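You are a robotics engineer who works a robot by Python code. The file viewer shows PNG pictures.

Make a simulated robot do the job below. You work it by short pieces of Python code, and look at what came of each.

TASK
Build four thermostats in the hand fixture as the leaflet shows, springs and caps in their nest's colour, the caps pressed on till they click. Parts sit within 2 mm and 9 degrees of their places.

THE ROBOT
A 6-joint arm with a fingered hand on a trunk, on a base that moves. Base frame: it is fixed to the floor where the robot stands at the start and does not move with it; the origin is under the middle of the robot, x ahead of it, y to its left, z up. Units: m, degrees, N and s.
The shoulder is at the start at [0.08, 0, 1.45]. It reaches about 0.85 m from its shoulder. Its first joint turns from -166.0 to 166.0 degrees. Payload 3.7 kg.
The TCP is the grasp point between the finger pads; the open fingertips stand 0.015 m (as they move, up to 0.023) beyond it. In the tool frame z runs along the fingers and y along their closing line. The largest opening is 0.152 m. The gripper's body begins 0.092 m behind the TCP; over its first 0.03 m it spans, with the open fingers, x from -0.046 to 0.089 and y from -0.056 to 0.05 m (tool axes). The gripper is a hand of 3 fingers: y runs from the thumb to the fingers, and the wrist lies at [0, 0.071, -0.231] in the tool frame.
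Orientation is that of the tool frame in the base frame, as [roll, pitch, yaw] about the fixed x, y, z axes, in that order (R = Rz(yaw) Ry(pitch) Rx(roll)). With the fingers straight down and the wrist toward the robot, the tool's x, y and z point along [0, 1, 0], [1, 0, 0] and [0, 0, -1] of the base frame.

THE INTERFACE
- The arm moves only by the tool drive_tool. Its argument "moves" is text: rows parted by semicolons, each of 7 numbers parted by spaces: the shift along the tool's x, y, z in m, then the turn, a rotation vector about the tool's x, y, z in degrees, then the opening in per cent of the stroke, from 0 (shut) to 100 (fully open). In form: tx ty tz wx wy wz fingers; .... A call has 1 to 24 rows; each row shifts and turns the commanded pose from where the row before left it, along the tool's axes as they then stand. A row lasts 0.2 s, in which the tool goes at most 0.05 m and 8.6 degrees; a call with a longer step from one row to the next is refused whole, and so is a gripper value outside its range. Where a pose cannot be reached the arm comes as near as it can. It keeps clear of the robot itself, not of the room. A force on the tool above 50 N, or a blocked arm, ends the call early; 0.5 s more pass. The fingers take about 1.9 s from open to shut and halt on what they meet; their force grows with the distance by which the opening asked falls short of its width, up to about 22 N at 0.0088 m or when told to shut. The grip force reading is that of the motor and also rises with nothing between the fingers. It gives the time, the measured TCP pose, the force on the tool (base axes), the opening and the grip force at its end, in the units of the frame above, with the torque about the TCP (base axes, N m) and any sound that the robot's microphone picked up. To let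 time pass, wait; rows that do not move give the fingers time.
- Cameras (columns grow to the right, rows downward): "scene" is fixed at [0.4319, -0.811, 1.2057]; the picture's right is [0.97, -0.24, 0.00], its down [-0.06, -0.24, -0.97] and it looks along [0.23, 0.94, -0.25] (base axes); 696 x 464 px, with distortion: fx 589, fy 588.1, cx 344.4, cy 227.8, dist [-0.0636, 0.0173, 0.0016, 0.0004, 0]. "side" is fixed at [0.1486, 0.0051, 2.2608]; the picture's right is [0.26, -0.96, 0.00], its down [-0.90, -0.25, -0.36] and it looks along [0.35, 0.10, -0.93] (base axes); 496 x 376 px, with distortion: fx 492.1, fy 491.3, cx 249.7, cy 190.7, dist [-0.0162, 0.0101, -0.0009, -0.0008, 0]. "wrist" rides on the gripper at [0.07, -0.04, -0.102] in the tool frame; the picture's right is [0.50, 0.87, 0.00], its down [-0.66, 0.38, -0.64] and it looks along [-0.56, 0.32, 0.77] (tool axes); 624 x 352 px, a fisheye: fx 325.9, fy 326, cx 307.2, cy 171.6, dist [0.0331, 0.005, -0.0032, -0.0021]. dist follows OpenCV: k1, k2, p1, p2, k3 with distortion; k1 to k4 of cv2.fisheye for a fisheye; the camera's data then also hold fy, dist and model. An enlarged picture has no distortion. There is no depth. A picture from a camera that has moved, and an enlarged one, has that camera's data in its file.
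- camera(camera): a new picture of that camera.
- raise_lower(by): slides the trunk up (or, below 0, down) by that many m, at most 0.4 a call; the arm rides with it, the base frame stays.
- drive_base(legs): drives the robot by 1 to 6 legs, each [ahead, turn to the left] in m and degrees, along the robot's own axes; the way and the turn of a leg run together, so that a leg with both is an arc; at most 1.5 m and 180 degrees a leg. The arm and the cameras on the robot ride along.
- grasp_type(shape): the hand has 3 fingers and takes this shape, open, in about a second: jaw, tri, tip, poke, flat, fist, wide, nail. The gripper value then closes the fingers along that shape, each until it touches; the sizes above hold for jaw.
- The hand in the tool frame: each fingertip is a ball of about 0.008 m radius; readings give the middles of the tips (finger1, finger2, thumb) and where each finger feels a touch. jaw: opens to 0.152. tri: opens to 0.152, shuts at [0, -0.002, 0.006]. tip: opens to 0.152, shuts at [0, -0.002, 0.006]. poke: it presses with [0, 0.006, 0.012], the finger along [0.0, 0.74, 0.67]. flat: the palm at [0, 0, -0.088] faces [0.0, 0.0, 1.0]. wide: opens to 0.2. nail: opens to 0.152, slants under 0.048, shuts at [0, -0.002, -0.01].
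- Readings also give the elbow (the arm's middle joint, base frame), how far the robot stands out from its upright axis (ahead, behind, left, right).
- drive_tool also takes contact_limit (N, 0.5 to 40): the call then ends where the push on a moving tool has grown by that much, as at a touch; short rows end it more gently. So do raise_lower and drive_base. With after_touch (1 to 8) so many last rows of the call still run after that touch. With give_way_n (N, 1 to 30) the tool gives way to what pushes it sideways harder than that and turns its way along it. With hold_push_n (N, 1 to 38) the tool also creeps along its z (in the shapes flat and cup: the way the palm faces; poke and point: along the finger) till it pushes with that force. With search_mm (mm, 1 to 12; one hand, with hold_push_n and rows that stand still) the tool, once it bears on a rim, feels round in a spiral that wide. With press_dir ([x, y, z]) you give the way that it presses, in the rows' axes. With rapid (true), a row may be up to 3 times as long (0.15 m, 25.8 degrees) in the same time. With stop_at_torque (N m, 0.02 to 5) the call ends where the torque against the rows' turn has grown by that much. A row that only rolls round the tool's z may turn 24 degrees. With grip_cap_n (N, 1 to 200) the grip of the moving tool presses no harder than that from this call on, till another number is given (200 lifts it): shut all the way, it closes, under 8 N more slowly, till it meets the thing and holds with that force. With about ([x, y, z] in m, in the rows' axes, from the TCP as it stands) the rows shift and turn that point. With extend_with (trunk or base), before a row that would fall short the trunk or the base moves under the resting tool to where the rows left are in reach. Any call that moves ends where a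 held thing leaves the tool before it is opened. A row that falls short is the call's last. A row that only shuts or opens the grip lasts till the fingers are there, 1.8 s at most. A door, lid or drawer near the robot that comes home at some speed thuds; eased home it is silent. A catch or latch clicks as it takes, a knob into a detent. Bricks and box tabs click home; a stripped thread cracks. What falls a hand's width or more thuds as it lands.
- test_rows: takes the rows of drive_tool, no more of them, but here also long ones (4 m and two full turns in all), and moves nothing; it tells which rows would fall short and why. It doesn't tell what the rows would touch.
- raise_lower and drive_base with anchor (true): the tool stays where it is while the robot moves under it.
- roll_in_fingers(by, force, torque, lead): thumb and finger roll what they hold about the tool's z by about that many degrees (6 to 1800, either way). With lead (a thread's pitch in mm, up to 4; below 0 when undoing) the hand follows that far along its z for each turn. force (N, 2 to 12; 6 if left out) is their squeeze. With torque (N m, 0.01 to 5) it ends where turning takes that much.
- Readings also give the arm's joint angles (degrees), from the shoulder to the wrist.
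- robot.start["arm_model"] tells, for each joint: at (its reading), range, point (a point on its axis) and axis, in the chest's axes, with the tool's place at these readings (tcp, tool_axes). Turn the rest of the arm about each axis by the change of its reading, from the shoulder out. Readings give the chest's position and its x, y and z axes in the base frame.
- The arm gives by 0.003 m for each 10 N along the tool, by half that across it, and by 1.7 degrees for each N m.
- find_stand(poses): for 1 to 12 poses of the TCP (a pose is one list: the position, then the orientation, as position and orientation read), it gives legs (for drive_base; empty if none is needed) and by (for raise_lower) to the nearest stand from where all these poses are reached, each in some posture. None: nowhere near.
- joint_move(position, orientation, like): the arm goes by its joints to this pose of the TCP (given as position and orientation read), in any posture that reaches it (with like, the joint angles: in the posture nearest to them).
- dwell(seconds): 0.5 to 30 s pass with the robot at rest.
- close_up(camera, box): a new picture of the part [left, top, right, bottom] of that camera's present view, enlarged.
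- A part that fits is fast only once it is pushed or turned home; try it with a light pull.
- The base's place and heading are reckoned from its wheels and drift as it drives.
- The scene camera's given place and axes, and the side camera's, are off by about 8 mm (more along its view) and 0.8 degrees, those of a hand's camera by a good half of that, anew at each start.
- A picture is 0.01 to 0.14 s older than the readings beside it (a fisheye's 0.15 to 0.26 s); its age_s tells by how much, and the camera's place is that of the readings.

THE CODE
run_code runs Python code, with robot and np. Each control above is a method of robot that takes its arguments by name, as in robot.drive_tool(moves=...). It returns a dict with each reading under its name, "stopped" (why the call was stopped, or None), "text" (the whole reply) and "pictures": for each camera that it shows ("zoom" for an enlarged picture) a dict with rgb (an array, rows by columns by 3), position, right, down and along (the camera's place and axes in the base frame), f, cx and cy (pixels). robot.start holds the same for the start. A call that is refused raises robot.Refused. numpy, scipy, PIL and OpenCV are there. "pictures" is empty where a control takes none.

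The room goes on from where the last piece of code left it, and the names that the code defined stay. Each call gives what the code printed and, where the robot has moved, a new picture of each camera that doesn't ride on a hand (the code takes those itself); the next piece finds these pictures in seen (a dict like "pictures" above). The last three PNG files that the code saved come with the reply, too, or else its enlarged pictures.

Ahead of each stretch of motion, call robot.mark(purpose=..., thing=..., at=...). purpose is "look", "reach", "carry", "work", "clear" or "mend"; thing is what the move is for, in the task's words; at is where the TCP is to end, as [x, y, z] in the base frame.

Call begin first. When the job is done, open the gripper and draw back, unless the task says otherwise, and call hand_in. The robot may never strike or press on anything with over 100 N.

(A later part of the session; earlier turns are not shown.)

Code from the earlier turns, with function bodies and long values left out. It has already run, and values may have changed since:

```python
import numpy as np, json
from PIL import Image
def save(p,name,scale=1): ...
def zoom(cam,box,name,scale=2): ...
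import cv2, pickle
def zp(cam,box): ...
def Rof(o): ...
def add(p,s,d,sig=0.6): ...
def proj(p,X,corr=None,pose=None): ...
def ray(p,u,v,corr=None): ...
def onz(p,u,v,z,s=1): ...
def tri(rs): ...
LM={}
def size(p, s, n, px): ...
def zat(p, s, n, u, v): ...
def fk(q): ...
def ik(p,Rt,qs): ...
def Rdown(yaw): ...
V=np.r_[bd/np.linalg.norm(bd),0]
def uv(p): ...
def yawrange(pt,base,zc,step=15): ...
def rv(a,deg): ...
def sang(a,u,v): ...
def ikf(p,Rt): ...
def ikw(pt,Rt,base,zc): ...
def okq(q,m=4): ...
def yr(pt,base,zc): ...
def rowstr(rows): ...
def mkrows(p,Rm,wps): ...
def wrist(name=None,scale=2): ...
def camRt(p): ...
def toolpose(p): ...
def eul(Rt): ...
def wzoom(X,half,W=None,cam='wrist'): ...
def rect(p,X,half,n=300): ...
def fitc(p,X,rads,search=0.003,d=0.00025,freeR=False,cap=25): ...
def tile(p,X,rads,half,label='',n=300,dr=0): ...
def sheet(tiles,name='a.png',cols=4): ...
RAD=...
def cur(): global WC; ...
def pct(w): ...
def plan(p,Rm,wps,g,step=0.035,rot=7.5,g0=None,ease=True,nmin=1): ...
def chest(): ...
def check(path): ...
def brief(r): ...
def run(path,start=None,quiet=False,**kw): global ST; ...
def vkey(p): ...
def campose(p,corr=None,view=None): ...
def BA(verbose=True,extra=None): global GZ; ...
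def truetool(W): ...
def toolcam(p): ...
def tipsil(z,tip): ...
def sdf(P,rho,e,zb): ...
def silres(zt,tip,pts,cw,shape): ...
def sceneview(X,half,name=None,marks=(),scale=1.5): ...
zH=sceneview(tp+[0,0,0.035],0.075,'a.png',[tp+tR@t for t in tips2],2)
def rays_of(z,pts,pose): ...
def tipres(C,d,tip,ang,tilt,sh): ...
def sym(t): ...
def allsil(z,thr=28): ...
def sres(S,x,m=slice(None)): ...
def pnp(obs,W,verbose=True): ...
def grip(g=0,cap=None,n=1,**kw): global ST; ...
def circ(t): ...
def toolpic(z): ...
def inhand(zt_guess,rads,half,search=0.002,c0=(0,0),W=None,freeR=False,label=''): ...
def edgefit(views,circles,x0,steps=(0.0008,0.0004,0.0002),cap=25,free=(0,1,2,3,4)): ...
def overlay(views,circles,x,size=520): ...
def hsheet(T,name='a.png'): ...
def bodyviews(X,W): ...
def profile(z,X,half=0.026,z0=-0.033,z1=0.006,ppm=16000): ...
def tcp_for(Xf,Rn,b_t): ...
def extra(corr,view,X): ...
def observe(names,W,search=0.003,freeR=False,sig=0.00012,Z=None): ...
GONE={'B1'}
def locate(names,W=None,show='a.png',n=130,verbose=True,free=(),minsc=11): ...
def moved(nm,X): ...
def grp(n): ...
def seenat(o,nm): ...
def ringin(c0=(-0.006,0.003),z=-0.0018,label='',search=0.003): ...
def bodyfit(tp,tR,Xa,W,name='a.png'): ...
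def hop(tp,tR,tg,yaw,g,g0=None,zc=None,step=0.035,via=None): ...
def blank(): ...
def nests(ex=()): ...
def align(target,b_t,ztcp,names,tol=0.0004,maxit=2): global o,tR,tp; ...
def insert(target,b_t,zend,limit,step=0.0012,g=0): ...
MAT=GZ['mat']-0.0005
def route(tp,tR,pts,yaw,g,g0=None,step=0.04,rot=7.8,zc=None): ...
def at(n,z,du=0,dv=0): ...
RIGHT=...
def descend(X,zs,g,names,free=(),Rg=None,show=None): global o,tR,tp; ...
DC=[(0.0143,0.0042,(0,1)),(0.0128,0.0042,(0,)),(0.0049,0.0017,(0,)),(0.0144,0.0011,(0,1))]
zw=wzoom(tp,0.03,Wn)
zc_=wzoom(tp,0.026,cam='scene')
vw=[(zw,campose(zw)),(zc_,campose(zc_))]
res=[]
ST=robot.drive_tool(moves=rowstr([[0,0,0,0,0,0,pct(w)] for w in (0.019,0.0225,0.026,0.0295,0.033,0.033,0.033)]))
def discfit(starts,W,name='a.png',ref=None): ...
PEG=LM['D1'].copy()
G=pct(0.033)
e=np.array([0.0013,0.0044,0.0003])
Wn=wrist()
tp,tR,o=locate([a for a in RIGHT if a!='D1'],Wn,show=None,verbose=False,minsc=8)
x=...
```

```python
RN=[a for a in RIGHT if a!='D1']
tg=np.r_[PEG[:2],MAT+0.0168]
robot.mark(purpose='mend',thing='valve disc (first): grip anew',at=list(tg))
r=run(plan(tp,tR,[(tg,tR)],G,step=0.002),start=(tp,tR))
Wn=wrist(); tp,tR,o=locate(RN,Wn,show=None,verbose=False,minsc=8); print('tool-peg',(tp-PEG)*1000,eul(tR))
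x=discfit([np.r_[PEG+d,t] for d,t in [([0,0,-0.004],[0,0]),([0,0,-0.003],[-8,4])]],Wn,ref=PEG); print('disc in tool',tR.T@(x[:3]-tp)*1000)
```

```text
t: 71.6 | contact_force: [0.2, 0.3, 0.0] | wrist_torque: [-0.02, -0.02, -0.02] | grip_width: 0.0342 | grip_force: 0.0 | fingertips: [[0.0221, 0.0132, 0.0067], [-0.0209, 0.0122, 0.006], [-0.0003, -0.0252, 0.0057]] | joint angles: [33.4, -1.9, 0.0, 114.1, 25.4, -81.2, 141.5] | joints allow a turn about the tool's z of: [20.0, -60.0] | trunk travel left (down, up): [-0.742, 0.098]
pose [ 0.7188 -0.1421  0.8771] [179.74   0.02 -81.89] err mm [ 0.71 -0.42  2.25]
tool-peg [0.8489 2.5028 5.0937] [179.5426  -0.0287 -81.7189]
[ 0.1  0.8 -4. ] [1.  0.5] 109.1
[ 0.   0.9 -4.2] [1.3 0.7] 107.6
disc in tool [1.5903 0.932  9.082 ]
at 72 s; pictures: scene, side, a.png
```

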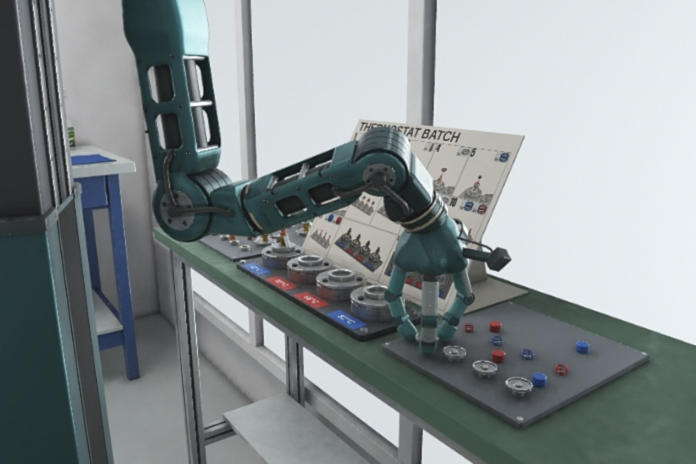

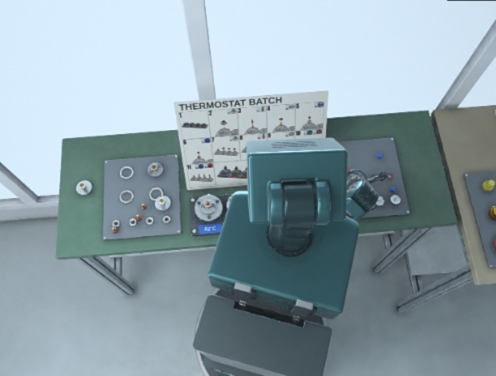

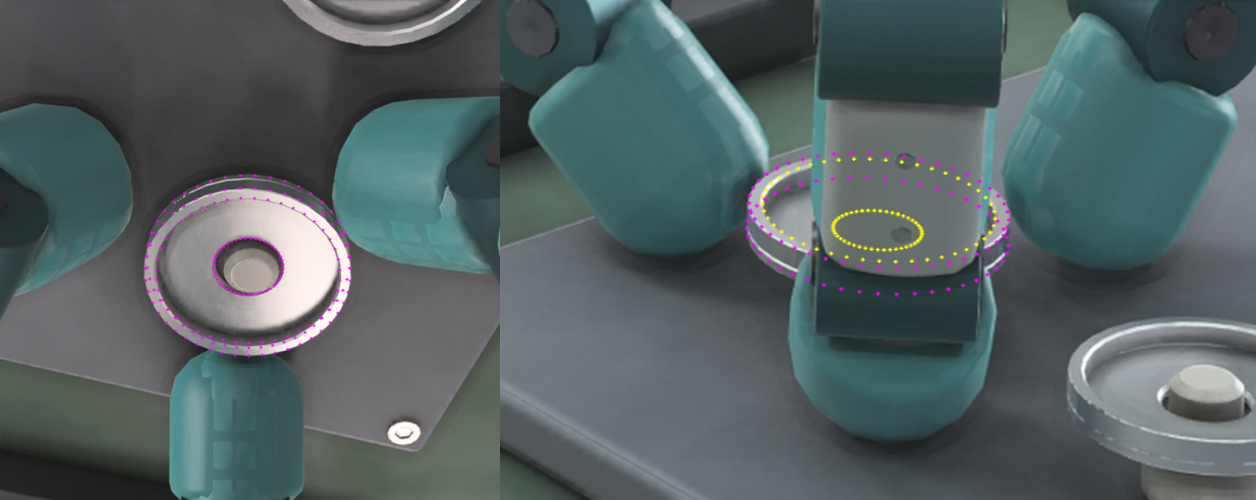

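```python
LOG=[]
def nudge(tg,g,names,R_=None,step=0.003,free=(),verbose=True):
    global tp,tR,o,Wn
    p0=tp.copy(); r=run(plan(tp,tR,[(np.asarray(tg,float),tR if R_ is None else R_)],g,step=step),start=(tp,tR),quiet=None)
    Wn=WC; tp,tR,o=locate(names,Wn,show=None,verbose=False,minsc=8,free=free)
    az=np.arctan2(tp[1],tp[0]-0.4187); M=np.array([[np.cos(az),np.sin(az),0],[-np.sin(az),np.cos(az),0],[0,0,1]])
    LOG.append((p0,np.asarray(tg),tp.copy()))
    if verbose: print('  rad/tan/z asked',(M@(tg-p0)*1000).round(1),'got',(M@(tp-p0)*1000).round(1),'left xyz',((tg-tp)*1000).round(1),'F',ST['contact_force'])
def run(path,start=None,quiet=False,**kw):
    global ST
    p,Rm=start or cur(); rows=mkrows(p,Rm,path)
    for i in range(0,len(rows),24):
        r=robot.drive_tool(moves=rowstr(rows[i:i+24]),**kw); ST=r
        if r['stopped']: break
    cur()
    if quiet is False: brief(r)
    elif r['stopped']: print('STOPPED',r['stopped'])
    return r
def brief(r):
    keep=[l for l in r['text'].split('\n') if not l.startswith(('stands out','chest','robot x','elbow','shape','orientation','position','joint','trunk','wrist_t'))]
    print(' | '.join(keep))
tg=np.r_[PEG[:2]+[0,0.0003],MAT+0.0168]
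nudge(tg,G,RN)
if np.linalg.norm((tg-tp)[:2])>0.0007: nudge(tg,G,RN)
blank()
if np.linalg.norm((tg-tp)[:2])<0.0008:
    robot.mark(purpose='work',thing='valve disc (first): grip',at=list(tp))
    r=grip(pct(0.026),1,n=2); print(circ(r['fingertips']))
    Wn=wrist(); tp,tR,o=locate(RN,Wn,show=None,verbose=False,minsc=8); print('tool-peg',(tp-PEG)*1000)
    x=discfit([np.r_[PEG+d,t] for d,t in [([0,0,-0.004],[0,0]),([0,0,-0.003],[-4,4])]],Wn,ref=PEG); print('disc in tool',tR.T@(x[:3]-tp)*1000)
```

```text
rad/tan/z asked [ 0.2 -2.4 -0.5] got [ 0.4 -2.3 -0.1] left xyz [-0.2  0.1 -0.4] F [-1.4, -0.4, -0.6]
t: 73.5 | contact_force: [-0.3, 0.6, 0.2] | mean force: [0.21, -0.06, -0.01] | grip_width: 0.0286 | grip_force: 0.8 | fingertips: [[0.0185, 0.011, 0.006], [-0.0189, 0.0113, 0.0062], [0.0001, -0.0218, 0.0056]] | touch: [-, [-0.0122, 0.0069, 0.0057], -]
(array([-0.0003, -0.    ]), np.float64(0.021783017628294817))
tool-peg [-0.9658 -0.9959  5.0252]
[ 0.4 -0.7 -4.1] [1.1 0.2] 103.4
[ 0.4 -0.6 -4.1] [1.1 0.2] 103.0
disc in tool [-0.1178 -1.48    9.0899]
at 74 s; pictures: scene, side, a.png
```

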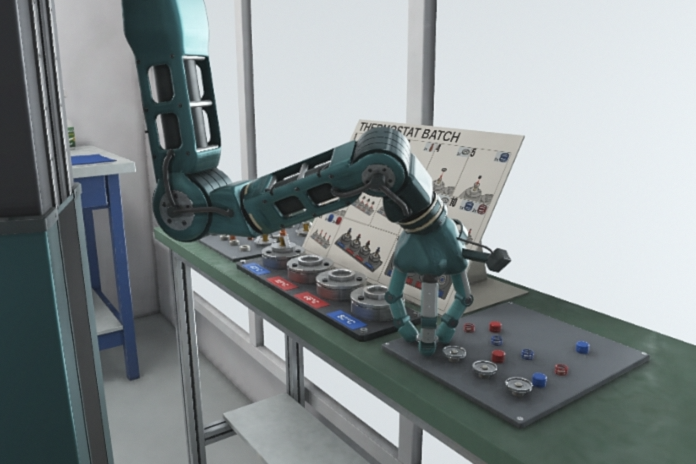

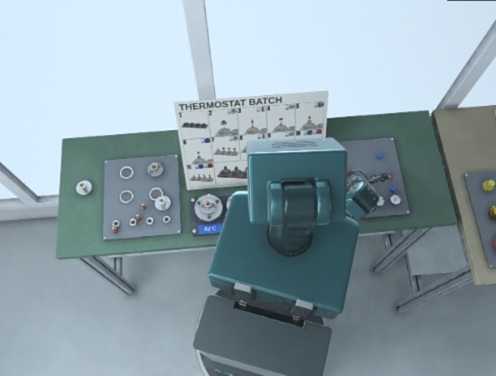

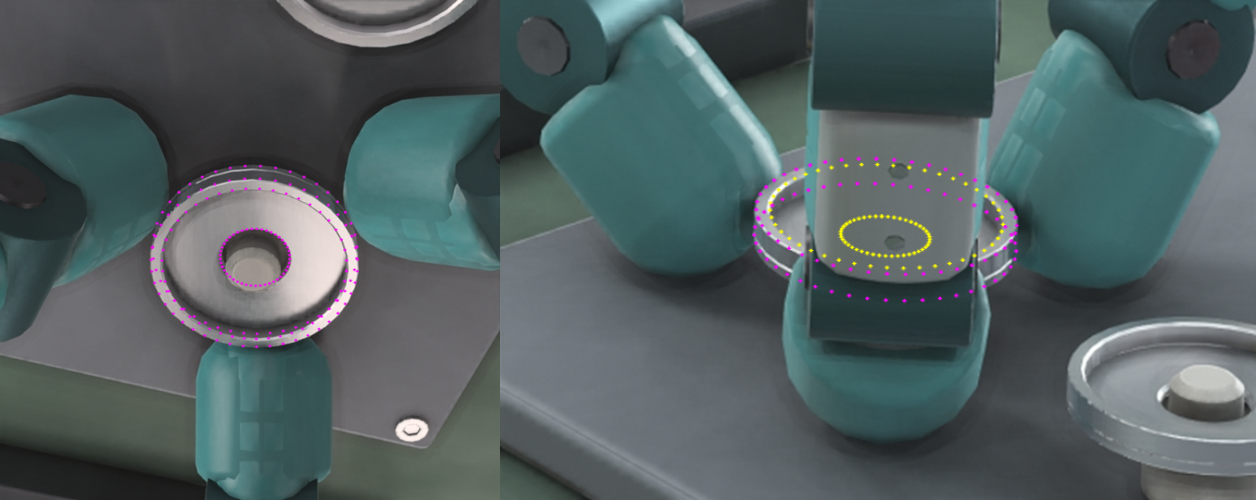

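```python
_wz=wzoom
def wzoom(X,half,W=None,cam='wrist'):
    if cam=='wrist' and W is None: W=wrist()
    z=_wz(X,half,W,cam)
    if cam=='wrist':
        if vkey(z)!=vkey(W): DIFF.append(np.abs(z['position']-W['position']).max())
        for k in ('position','right','down','along'): z[k]=W[k]
    return z
DIFF=[]
for i in range(2):
    Wn=wrist(); tp,tR,o=locate(RN,Wn,show='b.png',verbose=True,minsc=8); print('tool-peg',(tp-PEG)*1000,len(DIFF))
Xa,i0=inhand(0.0049,RAD['D'],0.024,label='disc',W=Wn); Image.fromarray(i0).save('a.png')
```

```text
tool [ 0.7171 -0.1426  0.8753] [179.52  -0.03 -81.75] vs reading [-0.2  2.6  1.5] resid {'D2': (-0.0, -0.0), 'S1': (-0.0, -0.0), 'CR1': (-0.0, 0.5), 'mRnl': (0.0, -0.1), 'FRf': (-0.1, -0.1), 'FRn': (-0.0, 0.1), 'N4': (0.1, -0.1), 'n4a': (0.1, -0.0), 'n4b': (-0.0, -0.0), 'n4c': (0.0, 0.2)}
tool-peg [-0.9651 -0.9978  5.0263] 0
tool [ 0.7171 -0.1426  0.8753] [179.52  -0.03 -81.75] vs reading [-0.2  2.6  1.5] resid {'D2': (-0.0, -0.0), 'S1': (-0.0, -0.0), 'CR1': (-0.0, 0.5), 'mRnl': (0.0, -0.1), 'FRf': (-0.1, -0.1), 'FRn': (-0.0, 0.1), 'N4': (0.1, -0.1), 'n4a': (0.1, -0.0), 'n4b': (-0.0, -0.0), 'n4c': (0.0, 0.2)}
tool-peg [-0.9703 -0.9958  5.0273] 0
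disc in tool mm [-0.29 -1.51  4.9 ] score 46.9 dr 0.00
at 74 s; pictures: b.png, a.png
```

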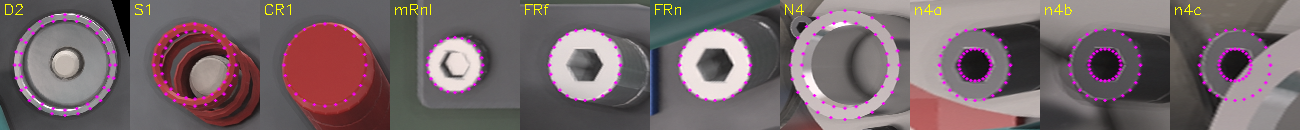

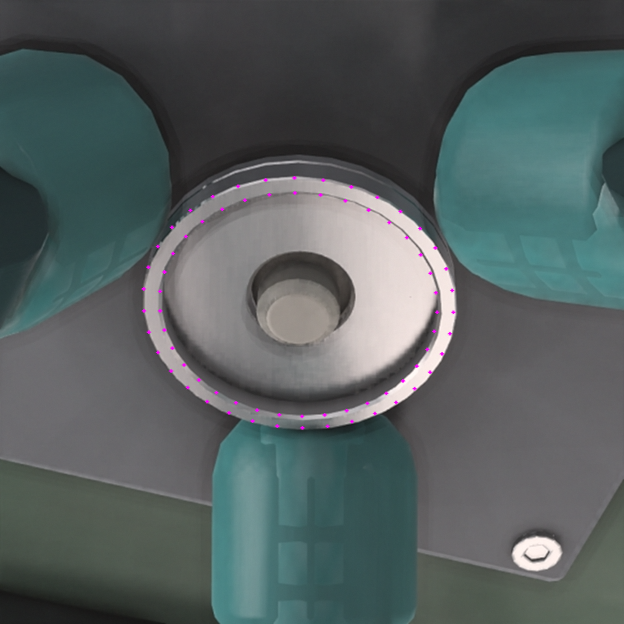

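```python
GD=pct(0.026)
robot.mark(purpose='carry',thing='valve disc (first)',at=list(tp+[0,0,0.003]))
r=run([(tp+[0,0,dz],tR,GD) for dz in (0.0012,0.0025,0.0032)],start=(tp,tR))
Wn=wrist(); tp,tR,o=locate(RN,Wn,show=None,verbose=False,minsc=8); print('tool-peg',(tp-PEG)*1000)
x=discfit([np.r_[PEG+d,t] for d,t in [([0,0,-0.004],[0,0]),([0,0,-0.001],[0,0]),([0,0,-0.002],[-4,4])]],Wn,ref=PEG); print('disc in tool',tR.T@(x[:3]-tp)*1000)
```

```text
t: 74.6 | contact_force: [0.1, 0.1, -0.3] | grip_width: 0.0277 | grip_force: 0.9 | fingertips: [[0.0185, 0.011, 0.006], [-0.0189, 0.0113, 0.0062], [0.0001, -0.0218, 0.0056]] | touch: [-, [-0.0128, 0.0066, 0.0063], -]
tool-peg [-0.328  -0.8724  7.4414]
[ 0.6 -0.7 -2.7] [-0.2  1.9] 105.4
[ 0.6 -0.7 -2.7] [-0.2  1.9] 105.4
[ 0.6 -0.7 -2.7] [-0.2  1.9] 105.3
disc in tool [-0.0709 -1.0567 10.1675]
at 75 s; pictures: scene, side, a.png
```

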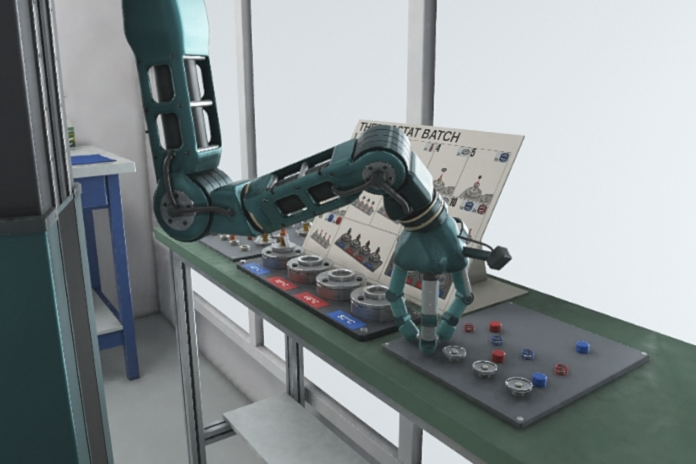

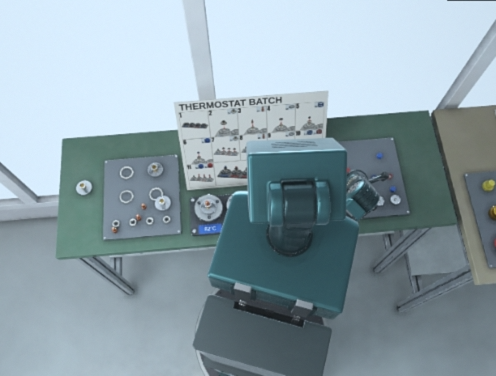

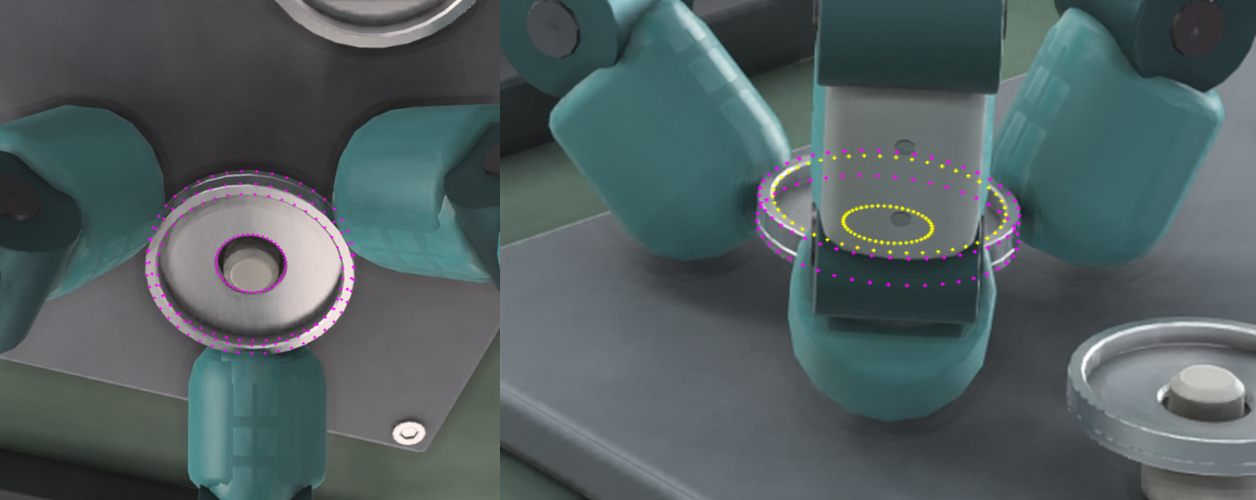

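```python
robot.mark(purpose='mend',thing='valve disc (first): seat it in the grip',at=list(PEG+[0,0,0.0047]))
tg=tp+[-0.0007,0.0009,-0.0028]
nudge(tg,GD,RN,step=0.0015)
GD=pct(0.0225); r=grip(GD,1,n=2); print(circ(r['fingertips']))
Wn=wrist(); tp,tR,o=locate(RN,Wn,show=None,verbose=False,minsc=8); print('tool-peg',(tp-PEG)*1000)
x=discfit([np.r_[PEG+d,t] for d,t in [([0,0,-0.004],[0,0]),([0,0,-0.003],[-4,4])]],Wn,ref=PEG); print('disc in tool',tR.T@(x[:3]-tp)*1000)
```

```text
rad/tan/z asked [-1.   0.5 -2.8] got [-0.8 -0.1 -2.4] left xyz [ 0.1  0.7 -0.4] F [0.2, 0.0, 1.8]
t: 76.3 | contact_force: [-0.2, -0.5, 1.3] | mean force: [0.2, -0.2, 0.76] | grip_width: 0.0277 | grip_force: 1.3 | fingertips: [[0.0185, 0.011, 0.006], [-0.0185, 0.0104, 0.0062], [0.0001, -0.0218, 0.0056]] | touch: [[0.0131, 0.0056, 0.0064], [-0.013, 0.007, 0.0058], [0.0011, -0.0151, 0.006]]
(array([ 0.0002, -0.0003]), np.float64(0.021517305122751615))
tool-peg [-1.0098  0.1717  4.556 ]
[ 0.6 -0.3 -4.1] [0.9 0.1] 103.3
[ 0.6 -0.3 -4.1] [0.9 0. ] 103.2
disc in tool [ 0.6524 -1.5823  8.613 ]
at 76 s; pictures: scene, side, a.png
```

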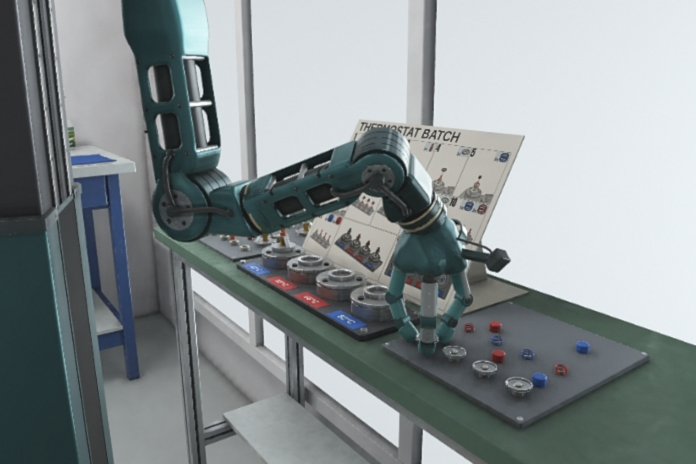

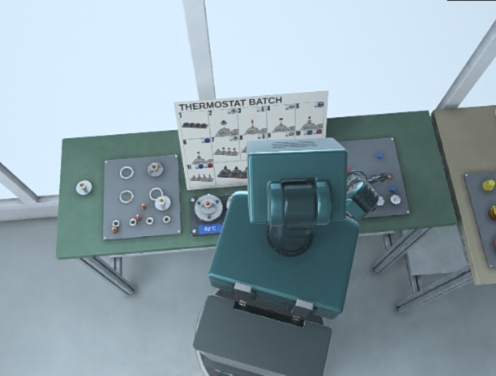

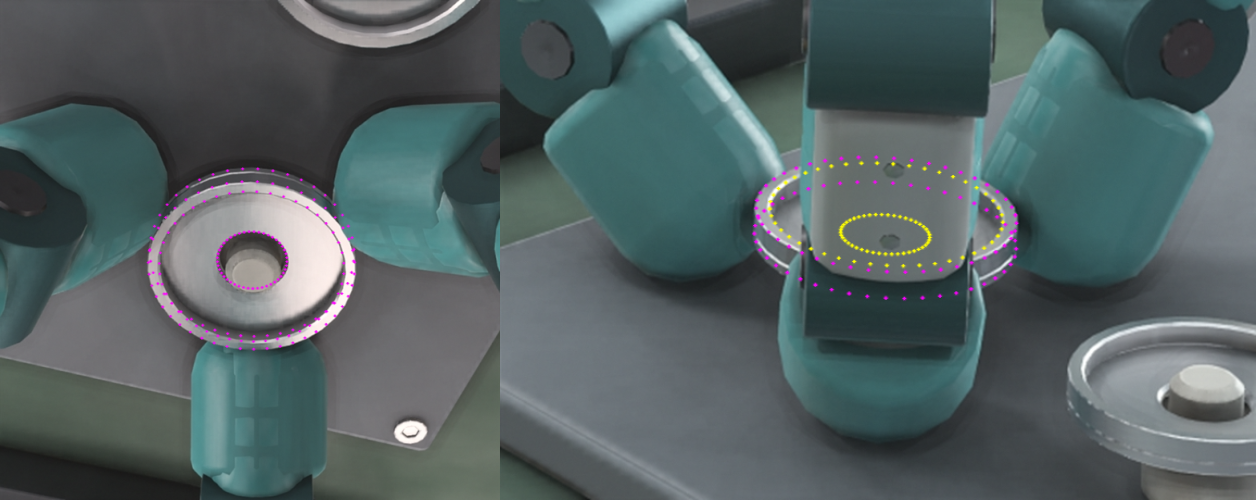

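```python
robot.mark(purpose='carry',thing='valve disc (first)',at=list(tp+[0,0,0.004]))
r=run([(tp+[0,0,dz],tR,GD) for dz in (0.0015,0.003,0.0043)],start=(tp,tR))
for k in range(2):
    Wn=wrist(); tp,tR,o=locate(RN,Wn,show=None,verbose=False,minsc=8); print('tool-peg',(tp-PEG)*1000)
    x=discfit([np.r_[tp+tR@[0.0005,-0.0013,0.0088],t] for t in ([0,0],[-3,3])],Wn,ref=PEG); print('disc in tool',tR.T@(x[:3]-tp)*1000)
    if k==0: ST=robot.dwell(seconds=1.0); brief(ST)
```

```text
t: 77.2 | contact_force: [0.2, -0.1, -0.2] | grip_width: 0.0277 | grip_force: 1.8 | fingertips: [[0.0185, 0.011, 0.006], [-0.0185, 0.0104, 0.0062], [0.0001, -0.0218, 0.0056]] | touch: [[0.0139, 0.006, 0.0058], [-0.0125, 0.0071, 0.0066], [0.0013, -0.0156, 0.0062]]
tool-peg [-0.9984  0.1577  7.4456]
[ 0.8 -0.6 -1.4] [-1.6  0.2] 98.5
[ 0.8 -0.6 -1.4] [-1.5  0.3] 98.4
disc in tool [ 0.9748 -1.7473  8.7887]
t: 78.2 | contact_force: [-0.2, 0.9, 0.0] | mean force: [-0.07, -0.19, 0.06] | grip_width: 0.0277 | grip_force: 0.8 | fingertips: [[0.0185, 0.011, 0.006], [-0.0185, 0.0104, 0.0062], [0.0001, -0.0218, 0.0056]] | touch: [[0.0124, 0.0064, 0.0062], [-0.0117, 0.0073, 0.006], [0.0011, -0.0141, 0.0062]]
tool-peg [-1.0185  0.1482  8.5869]
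[ 0.6 -0.3 -0.7] [ 0.6 -0.3] 107.6
[ 0.6 -0.3 -0.8] [ 0.5 -0.2] 107.6
disc in tool [ 0.6894 -1.5886  9.3231]
at 78 s; pictures: scene, side, a.png
```

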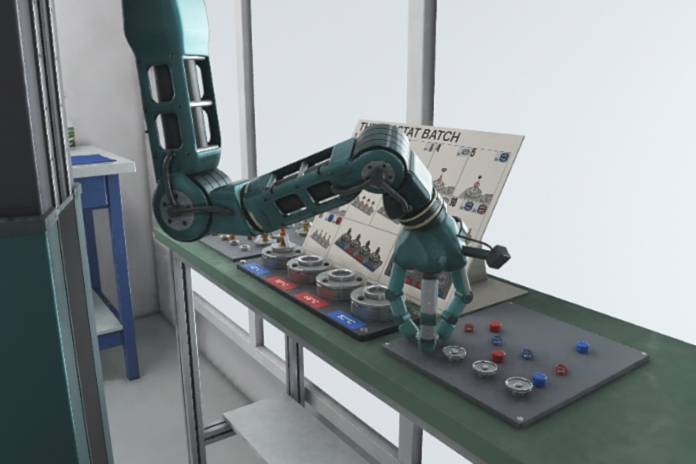

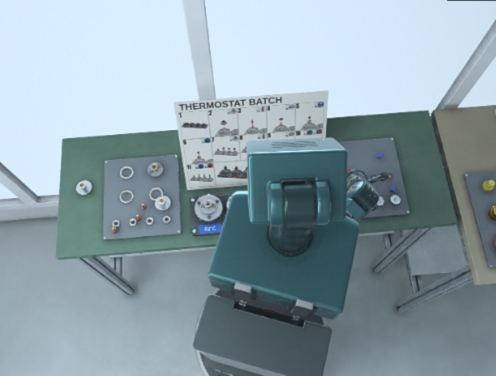

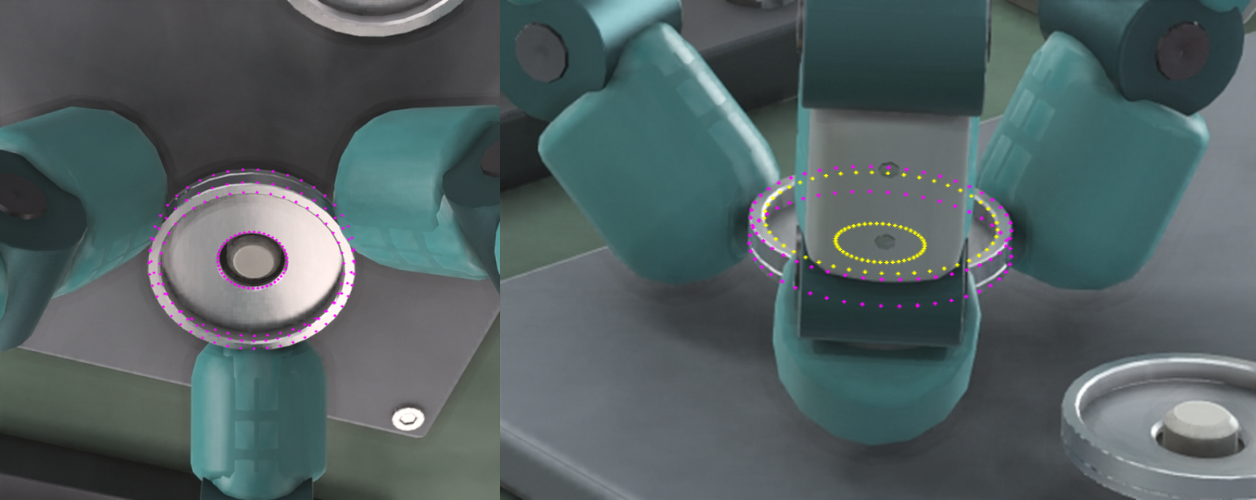

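```python
b_t=tR.T@(x[:3]-tp); GONE.add('D1')
Rn=Rdown(-8); tg=tcp_for(LM['P1']+[0,0,0.0035],Rn,b_t); print(tg)
path,bad=route(tp,tR,[tp+[0,0,0.012],at('D1',0.915,0.003,0.025),at('N4',0.925),at('N3',0.935),at('N2',0.96),np.r_[(tg-0.012*V)[:2],0.962],np.r_[tg[:2],0.958],tg],-8,GD,step=0.035); print(len(path)); assert not bad
robot.mark(purpose='carry',thing='valve disc (first)',at=list(np.r_[tg[:2],0.93]))
r=run(path+[path[-1]],start=(tp,tR)); Wn=WC
NM=nests(('N1',)); tp,tR,o=locate(NM,Wn,show=None,minsc=8)
x=discfit([np.r_[tp+tR@b_t,t] for t in ([0,0],[-3,3],[3,-3])],Wn,ref=LM['P1']); print('disc in tool',tR.T@(x[:3]-tp)*1000)
```

```text
[0.5906 0.2493 0.9511]
14
t: 79.4 | contact_force: [0.5, -0.5, -1.0] | grip_width: 0.0253 | grip_force: 1.3 | fingertips: [[0.0176, 0.011, 0.0061], [-0.0153, 0.0097, 0.0063], [0.0001, -0.0221, 0.0057]] | stopped in row 4: the held thing left the tool; the commanded pose is now the measured one
tool [ 0.7064 -0.0961  0.9188] [-179.68   -0.37  -73.65] vs reading [-2.3  4.7  1.4] resid {'N2': (0.1, -0.2), 'N3': (0.1, -0.1), 'N4': (0.0, -0.0), 'n1b': (-0.2, 0.0), 'n2a': (0.0, 0.1), 'n2b': (-0.1, -0.0), 'n2c': (-0.1, 0.3), 'n3a': (0.0, -0.1), 'n3b': (-0.0, 0.1), 'n3c': (0.1, 0.0), 'n4a': (0.0, 0.0), 'n4b': (-0.1, 0.0), 'n4c': (0.0, 0.1), 'FRf': (-0.0, -0.1), 'FRn': (0.0, -0.0)}
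[ 118.2 -347.8  -32.9] [-15.2  -1.8] 28.2
[ 118.2 -347.8  -32.9] [-15.2  -1.8] 28.2
[ 118.2 -347.8  -32.9] [-15.2  -1.8] 28.1
disc in tool [ 1.7386 -2.7541 13.4258]
at 79 s; pictures: scene, side, a.png
```

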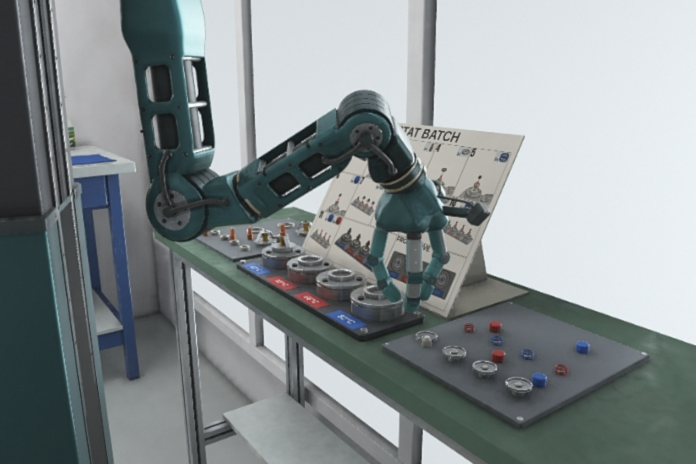

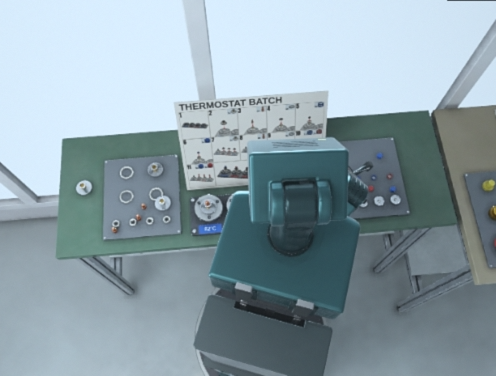

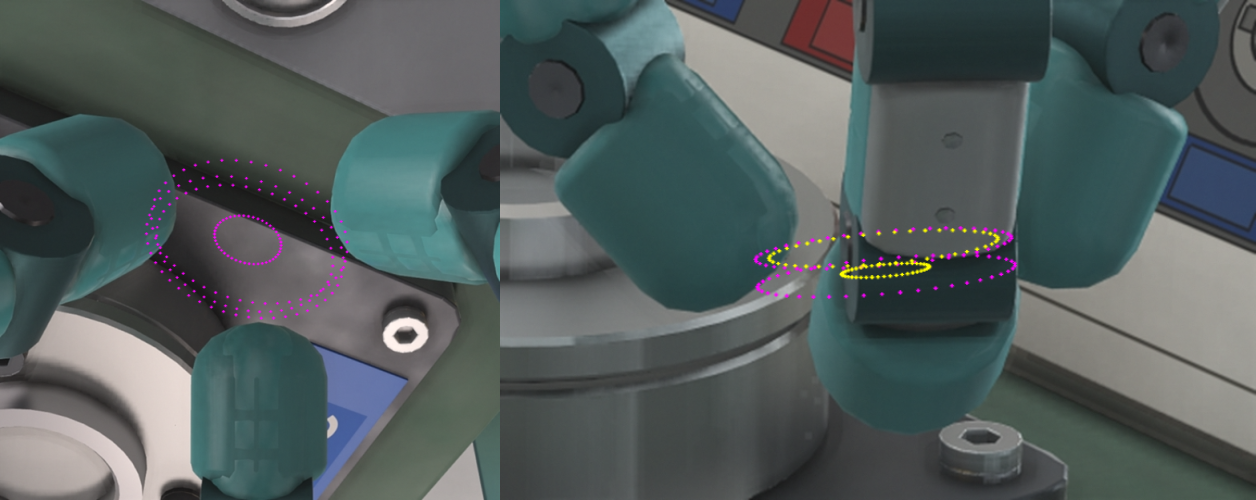

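```python
zc_=wzoom(PEG,0.035,cam='scene'); zw=wzoom(PEG,0.04,Wn); hsheet([cv2.resize(zw['rgb'],(500,500)),cv2.resize(zc_['rgb'],(756,500))])
for q in path[:6]: print(q[0],eul(q[1]).round(1))
```

```text
[ 0.7163 -0.1379  0.8944] [180.    0.  -81.1]
[ 0.7111 -0.1125  0.9155] [180.    0.  -76.5]
[ 0.7042 -0.0792  0.9188] [180.    0.  -70.4]
[ 0.6972 -0.0458  0.9221] [180.    0.  -64.3]
[ 0.6897 -0.0125  0.9254] [180.    0.  -58.1]
[0.6777 0.0194 0.929 ] [180.   0. -52.]
at 79 s; pictures: a.png
```

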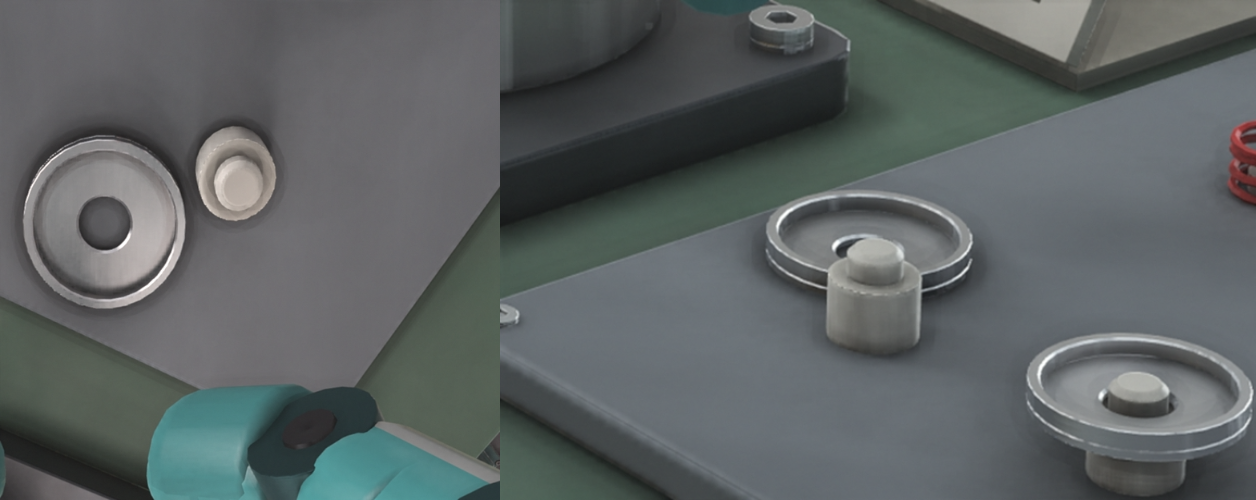

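```python
X=onz(zw,105*624/500,226*624/500,MAT+0.0042); RAD['D']=[(0.0143,-0.0001,0),(0.0128,-0.0001,0)]
X,sc,_=fitc(zw,X,RAD['D'],search=0.003); LM['Dx']=X; print('disc',X,uv(X),sc,'from peg',(X-PEG)*1000,np.degrees(np.arctan2(*(PEG-X)[1::-1])),'mat corner screw',uv(LM['mRnl']))
im=zH['rgb']; crop=im[285:400,435:545]; a=cv2.resize(crop,None,fx=5,fy=5,interpolation=cv2.INTER_CUBIC)
tips=np.array(ST['fingertips']); c=tp+tR@tips[1]; z2=wzoom(c,0.016,cam='scene'); b=profile(z2,c,half=0.017,z0=-0.016,z1=0.016,ppm=18000)
hsheet([cv2.resize(a,(int(a.shape[1]*b.shape[0]/a.shape[0]),b.shape[0])),b]); print(zH['f']/1.35*5/1000,'px per mm left')
```

```text
disc [ 0.7266 -0.1195  0.8623] [ 0.6388 -0.3662  0.8623] 46.7496 from peg [ 8.551  22.1908 -7.97  ] -111.07363693765593 mat corner screw [ 0.5841 -0.3501  0.8586]
15.289629629629628 px per mm left
at 79 s; pictures: a.png
```

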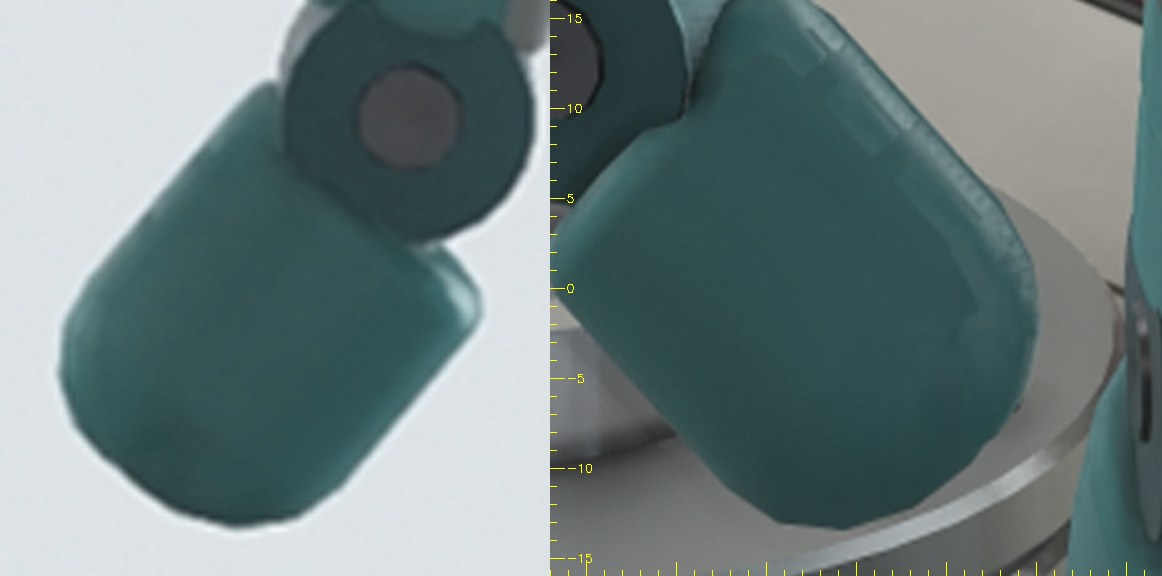

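```python
robot.mark(purpose='mend',thing='valve disc (first), lying on the mat',at=list(at('Dx',0.862)))
ST=robot.grasp_type(shape='nail')
G=pct(0.040); tg=at('Dx',0.885)
path,bad=route(tp,tR,[at('Dx',0.915),tg],-30,G,g0=pct(0.06),step=0.01); print(len(path),yr(at('Dx',0.862),*chest()))
r=run(path+[path[-1]]*3,start=(tp,tR),grip_cap_n=5); Wn=WC
RN=[a for a in RIGHT if a!='D1']; tp,tR,o=locate(RN+['Dx'],Wn,show=None,minsc=8,free=('Dx',)); print(circ(r['fingertips']))
z=sceneview(tp,0.04,None,[tp+tR@t for t in np.array(r['fingertips'])]); hsheet([cv2.resize(Wn['rgb'],(815,460)),z['rgb']])
```

```text
9 (-100, -25)
t: 83.4 | contact_force: [-0.4, 0.2, 0.1] | mean force: [-0.03, -0.05, -0.17] | grip_width: 0.0403 | grip_force: 0.0 | fingertips: [[0.0253, 0.0138, -0.0094], [-0.024, 0.0139, -0.0097], [0.0003, -0.0296, -0.01]]
tool [ 0.7268 -0.1206  0.8836] [-179.71    0.25  -29.83] vs reading [-0.2  2.6 -0.9] resid {'D3': (0.0, 0.1), 'CR2': (-0.2, -0.3), 'FRf': (0.1, 0.0), 'FRn': (0.0, 0.1), 'N4': (0.1, 0.1), 'n4a': (-0.1, 0.1), 'n4b': (-0.0, -0.1), 'N3': (-0.1, 0.0), 'Dx': (0.6, 0.3)}
(array([ 0.0006, -0.0009]), np.float64(0.028717847712075976))
at 83 s; pictures: scene, side, a.png
```

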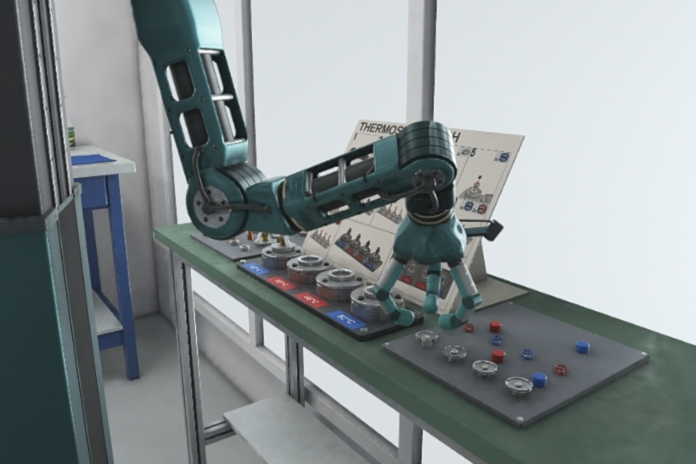

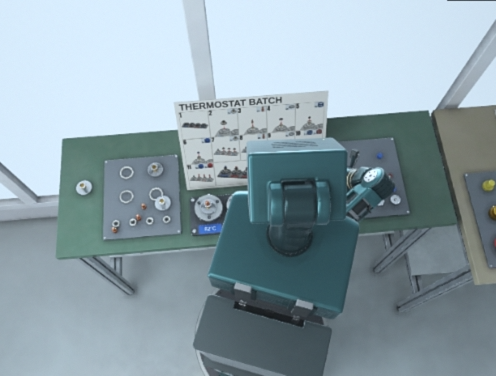

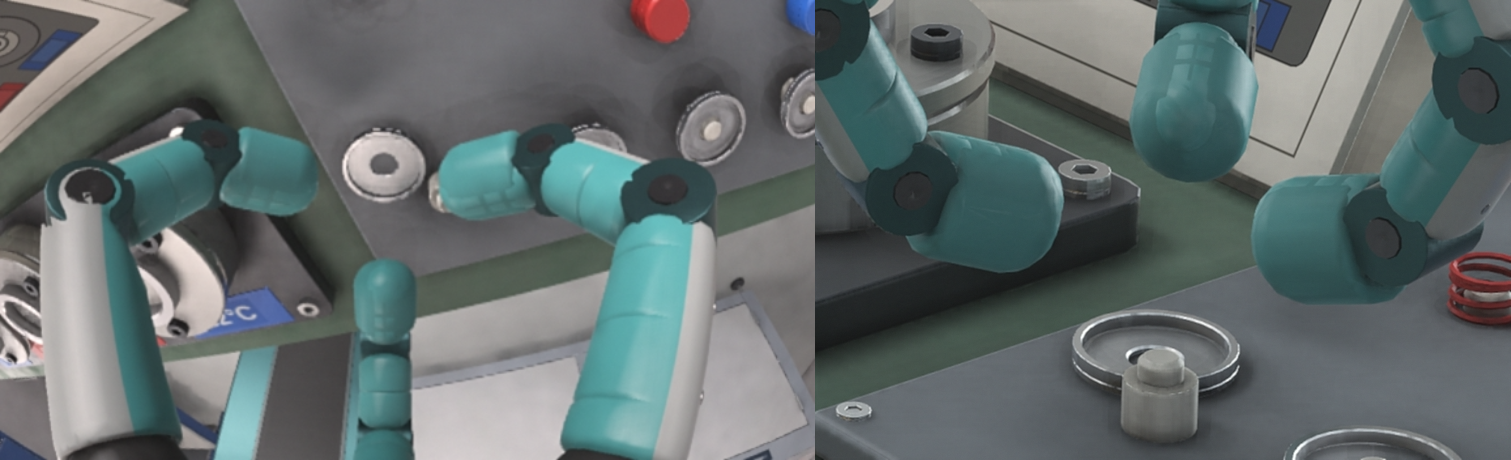

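```python
X=seenat(o,'Dx'); LM['Dx']=X; c=X[:2]-(tR@[0.0005,-0.0009,0])[:2]
r=run([(np.r_[c,z],tR,G) for z in (0.879,0.872,0.867,0.866)],start=(tp,tR),quiet=True)
r=run([(np.r_[c,z],tR,G) for z in np.arange(0.865,0.856,-0.001)],start=(np.r_[c,0.866],tR),contact_limit=2.5); Wn=WC
tp,tR,o=locate(RN+['Dx'],Wn,show=None,minsc=8,free=('Dx',)); print('TCP over mat',tp[2]-MAT,'disc in tool',tR.T@(X-tp)*1000)
z=sceneview(X+[0,0,0.004],0.032,'a.png',[],1.6)
```

```text
t: 87.4 | contact_force: [1.3, -0.4, -0.5] | grip_width: 0.0403 | grip_force: 0.1 | fingertips: [[0.0238, 0.0138, -0.0103], [-0.0237, 0.0143, -0.0086], [0.0003, -0.0296, -0.01]] | stopped in row 10: the force on the tool changed by as much as was asked; the commanded pose now lies on the row's line, as far along as the tool got
tool [ 0.7265 -0.12    0.8566] [-179.61    0.13  -29.77] vs reading [-0.9  1.5  0.4] resid {'D3': (0.1, -0.0), 'CR2': (-0.1, -0.0), 'FRn': (0.3, -0.1), 'n4c': (-0.0, 0.0), 'Dx': (0.2, 0.1)}
TCP over mat -0.0014929365160182284 disc in tool [ 0.1739 -1.123  -5.6858]
at 87 s; pictures: scene, side, a.png
```

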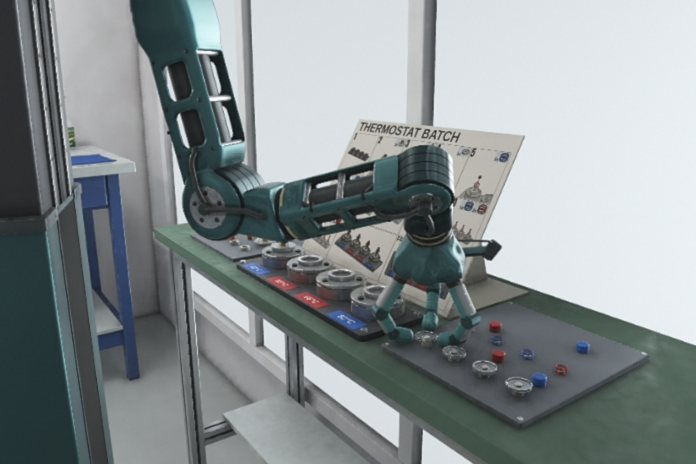

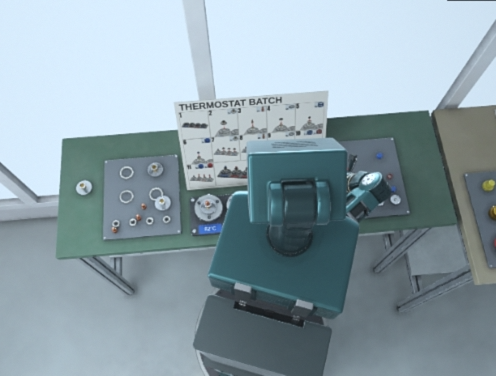

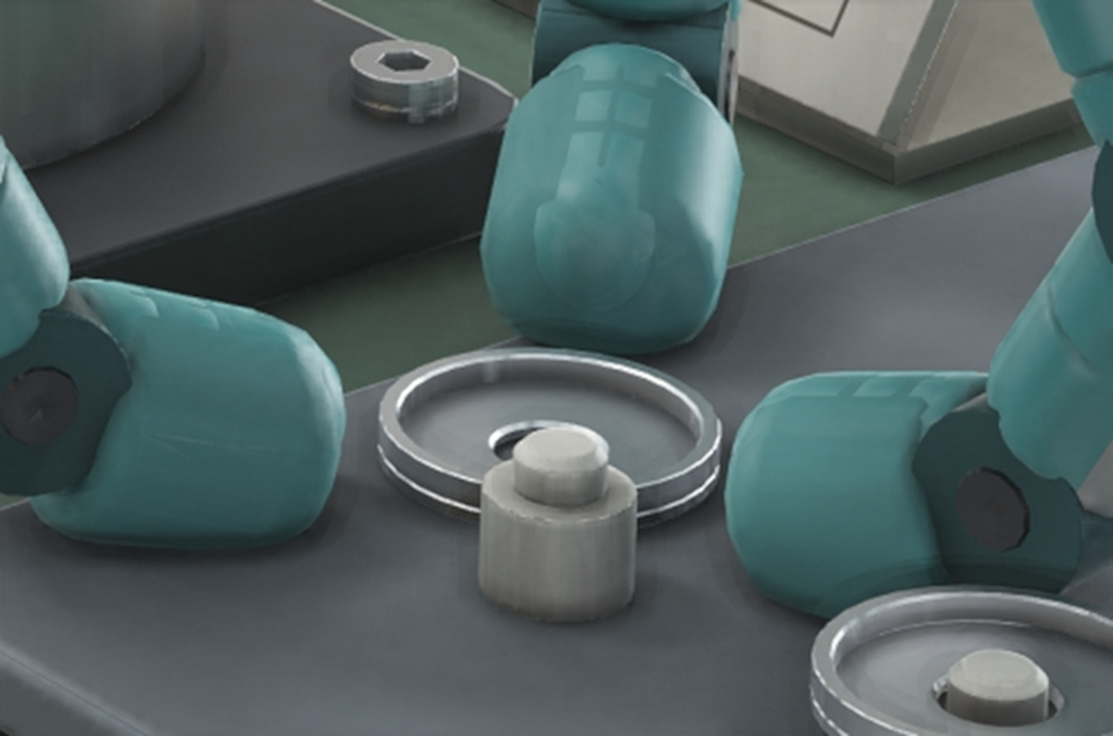

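```python
robot.mark(purpose='mend',thing='valve disc (first): take it with the nails',at=list(tp))
ST=robot.drive_tool(moves=rowstr([[0,0,0,0,0,0,G]]*2+[[0,0,0,0,0,0,0]]*3),hold_push_n=3,grip_cap_n=4); brief(ST); print(circ(ST['fingertips']))
Wn=wrist(); tp,tR,o=locate(RN,Wn,show=None,minsc=8,verbose=False); print('TCP over mat',tp[2]-MAT)
x=discfit([np.r_[X[:2],MAT+dz,t] for dz,t in [(0,[0,0]),(0.001,[4,0]),(0.002,[-4,4])]],Wn,ref=np.r_[X[:2],MAT]); print('disc in tool',tR.T@(x[:3]-tp)*1000)
```

```text
t: 89.1 | contact_force: [-0.9, 0.4, 2.7] | mean force: [-0.43, 0.33, 3.04] | grip_width: 0.0251 | grip_force: 4.1 | fingertips: [[0.0179, 0.0103, -0.0102], [-0.0164, 0.0101, -0.0095], [-0.0004, -0.0206, -0.0097]] | touch: [[0.0119, 0.0056, -0.005], [-0.011, 0.0069, -0.0056], [-0.0006, -0.0154, -0.0055]]
(array([ 0.0008, -0.0004]), np.float64(0.020187511608850343))
TCP over mat -0.0011819386381420882
[1.8 0.1 1.1] [ 0.5 -2.9] 78.1
[ 2.7 -0.3  1.7] [-8.4 -6.3] 66.4
[ 2.6 -0.5  1.8] [-10.5  -5.4] 66.1
disc in tool [ 1.7707 -2.1297 -2.2788]
at 89 s; pictures: scene, side, a.png
```

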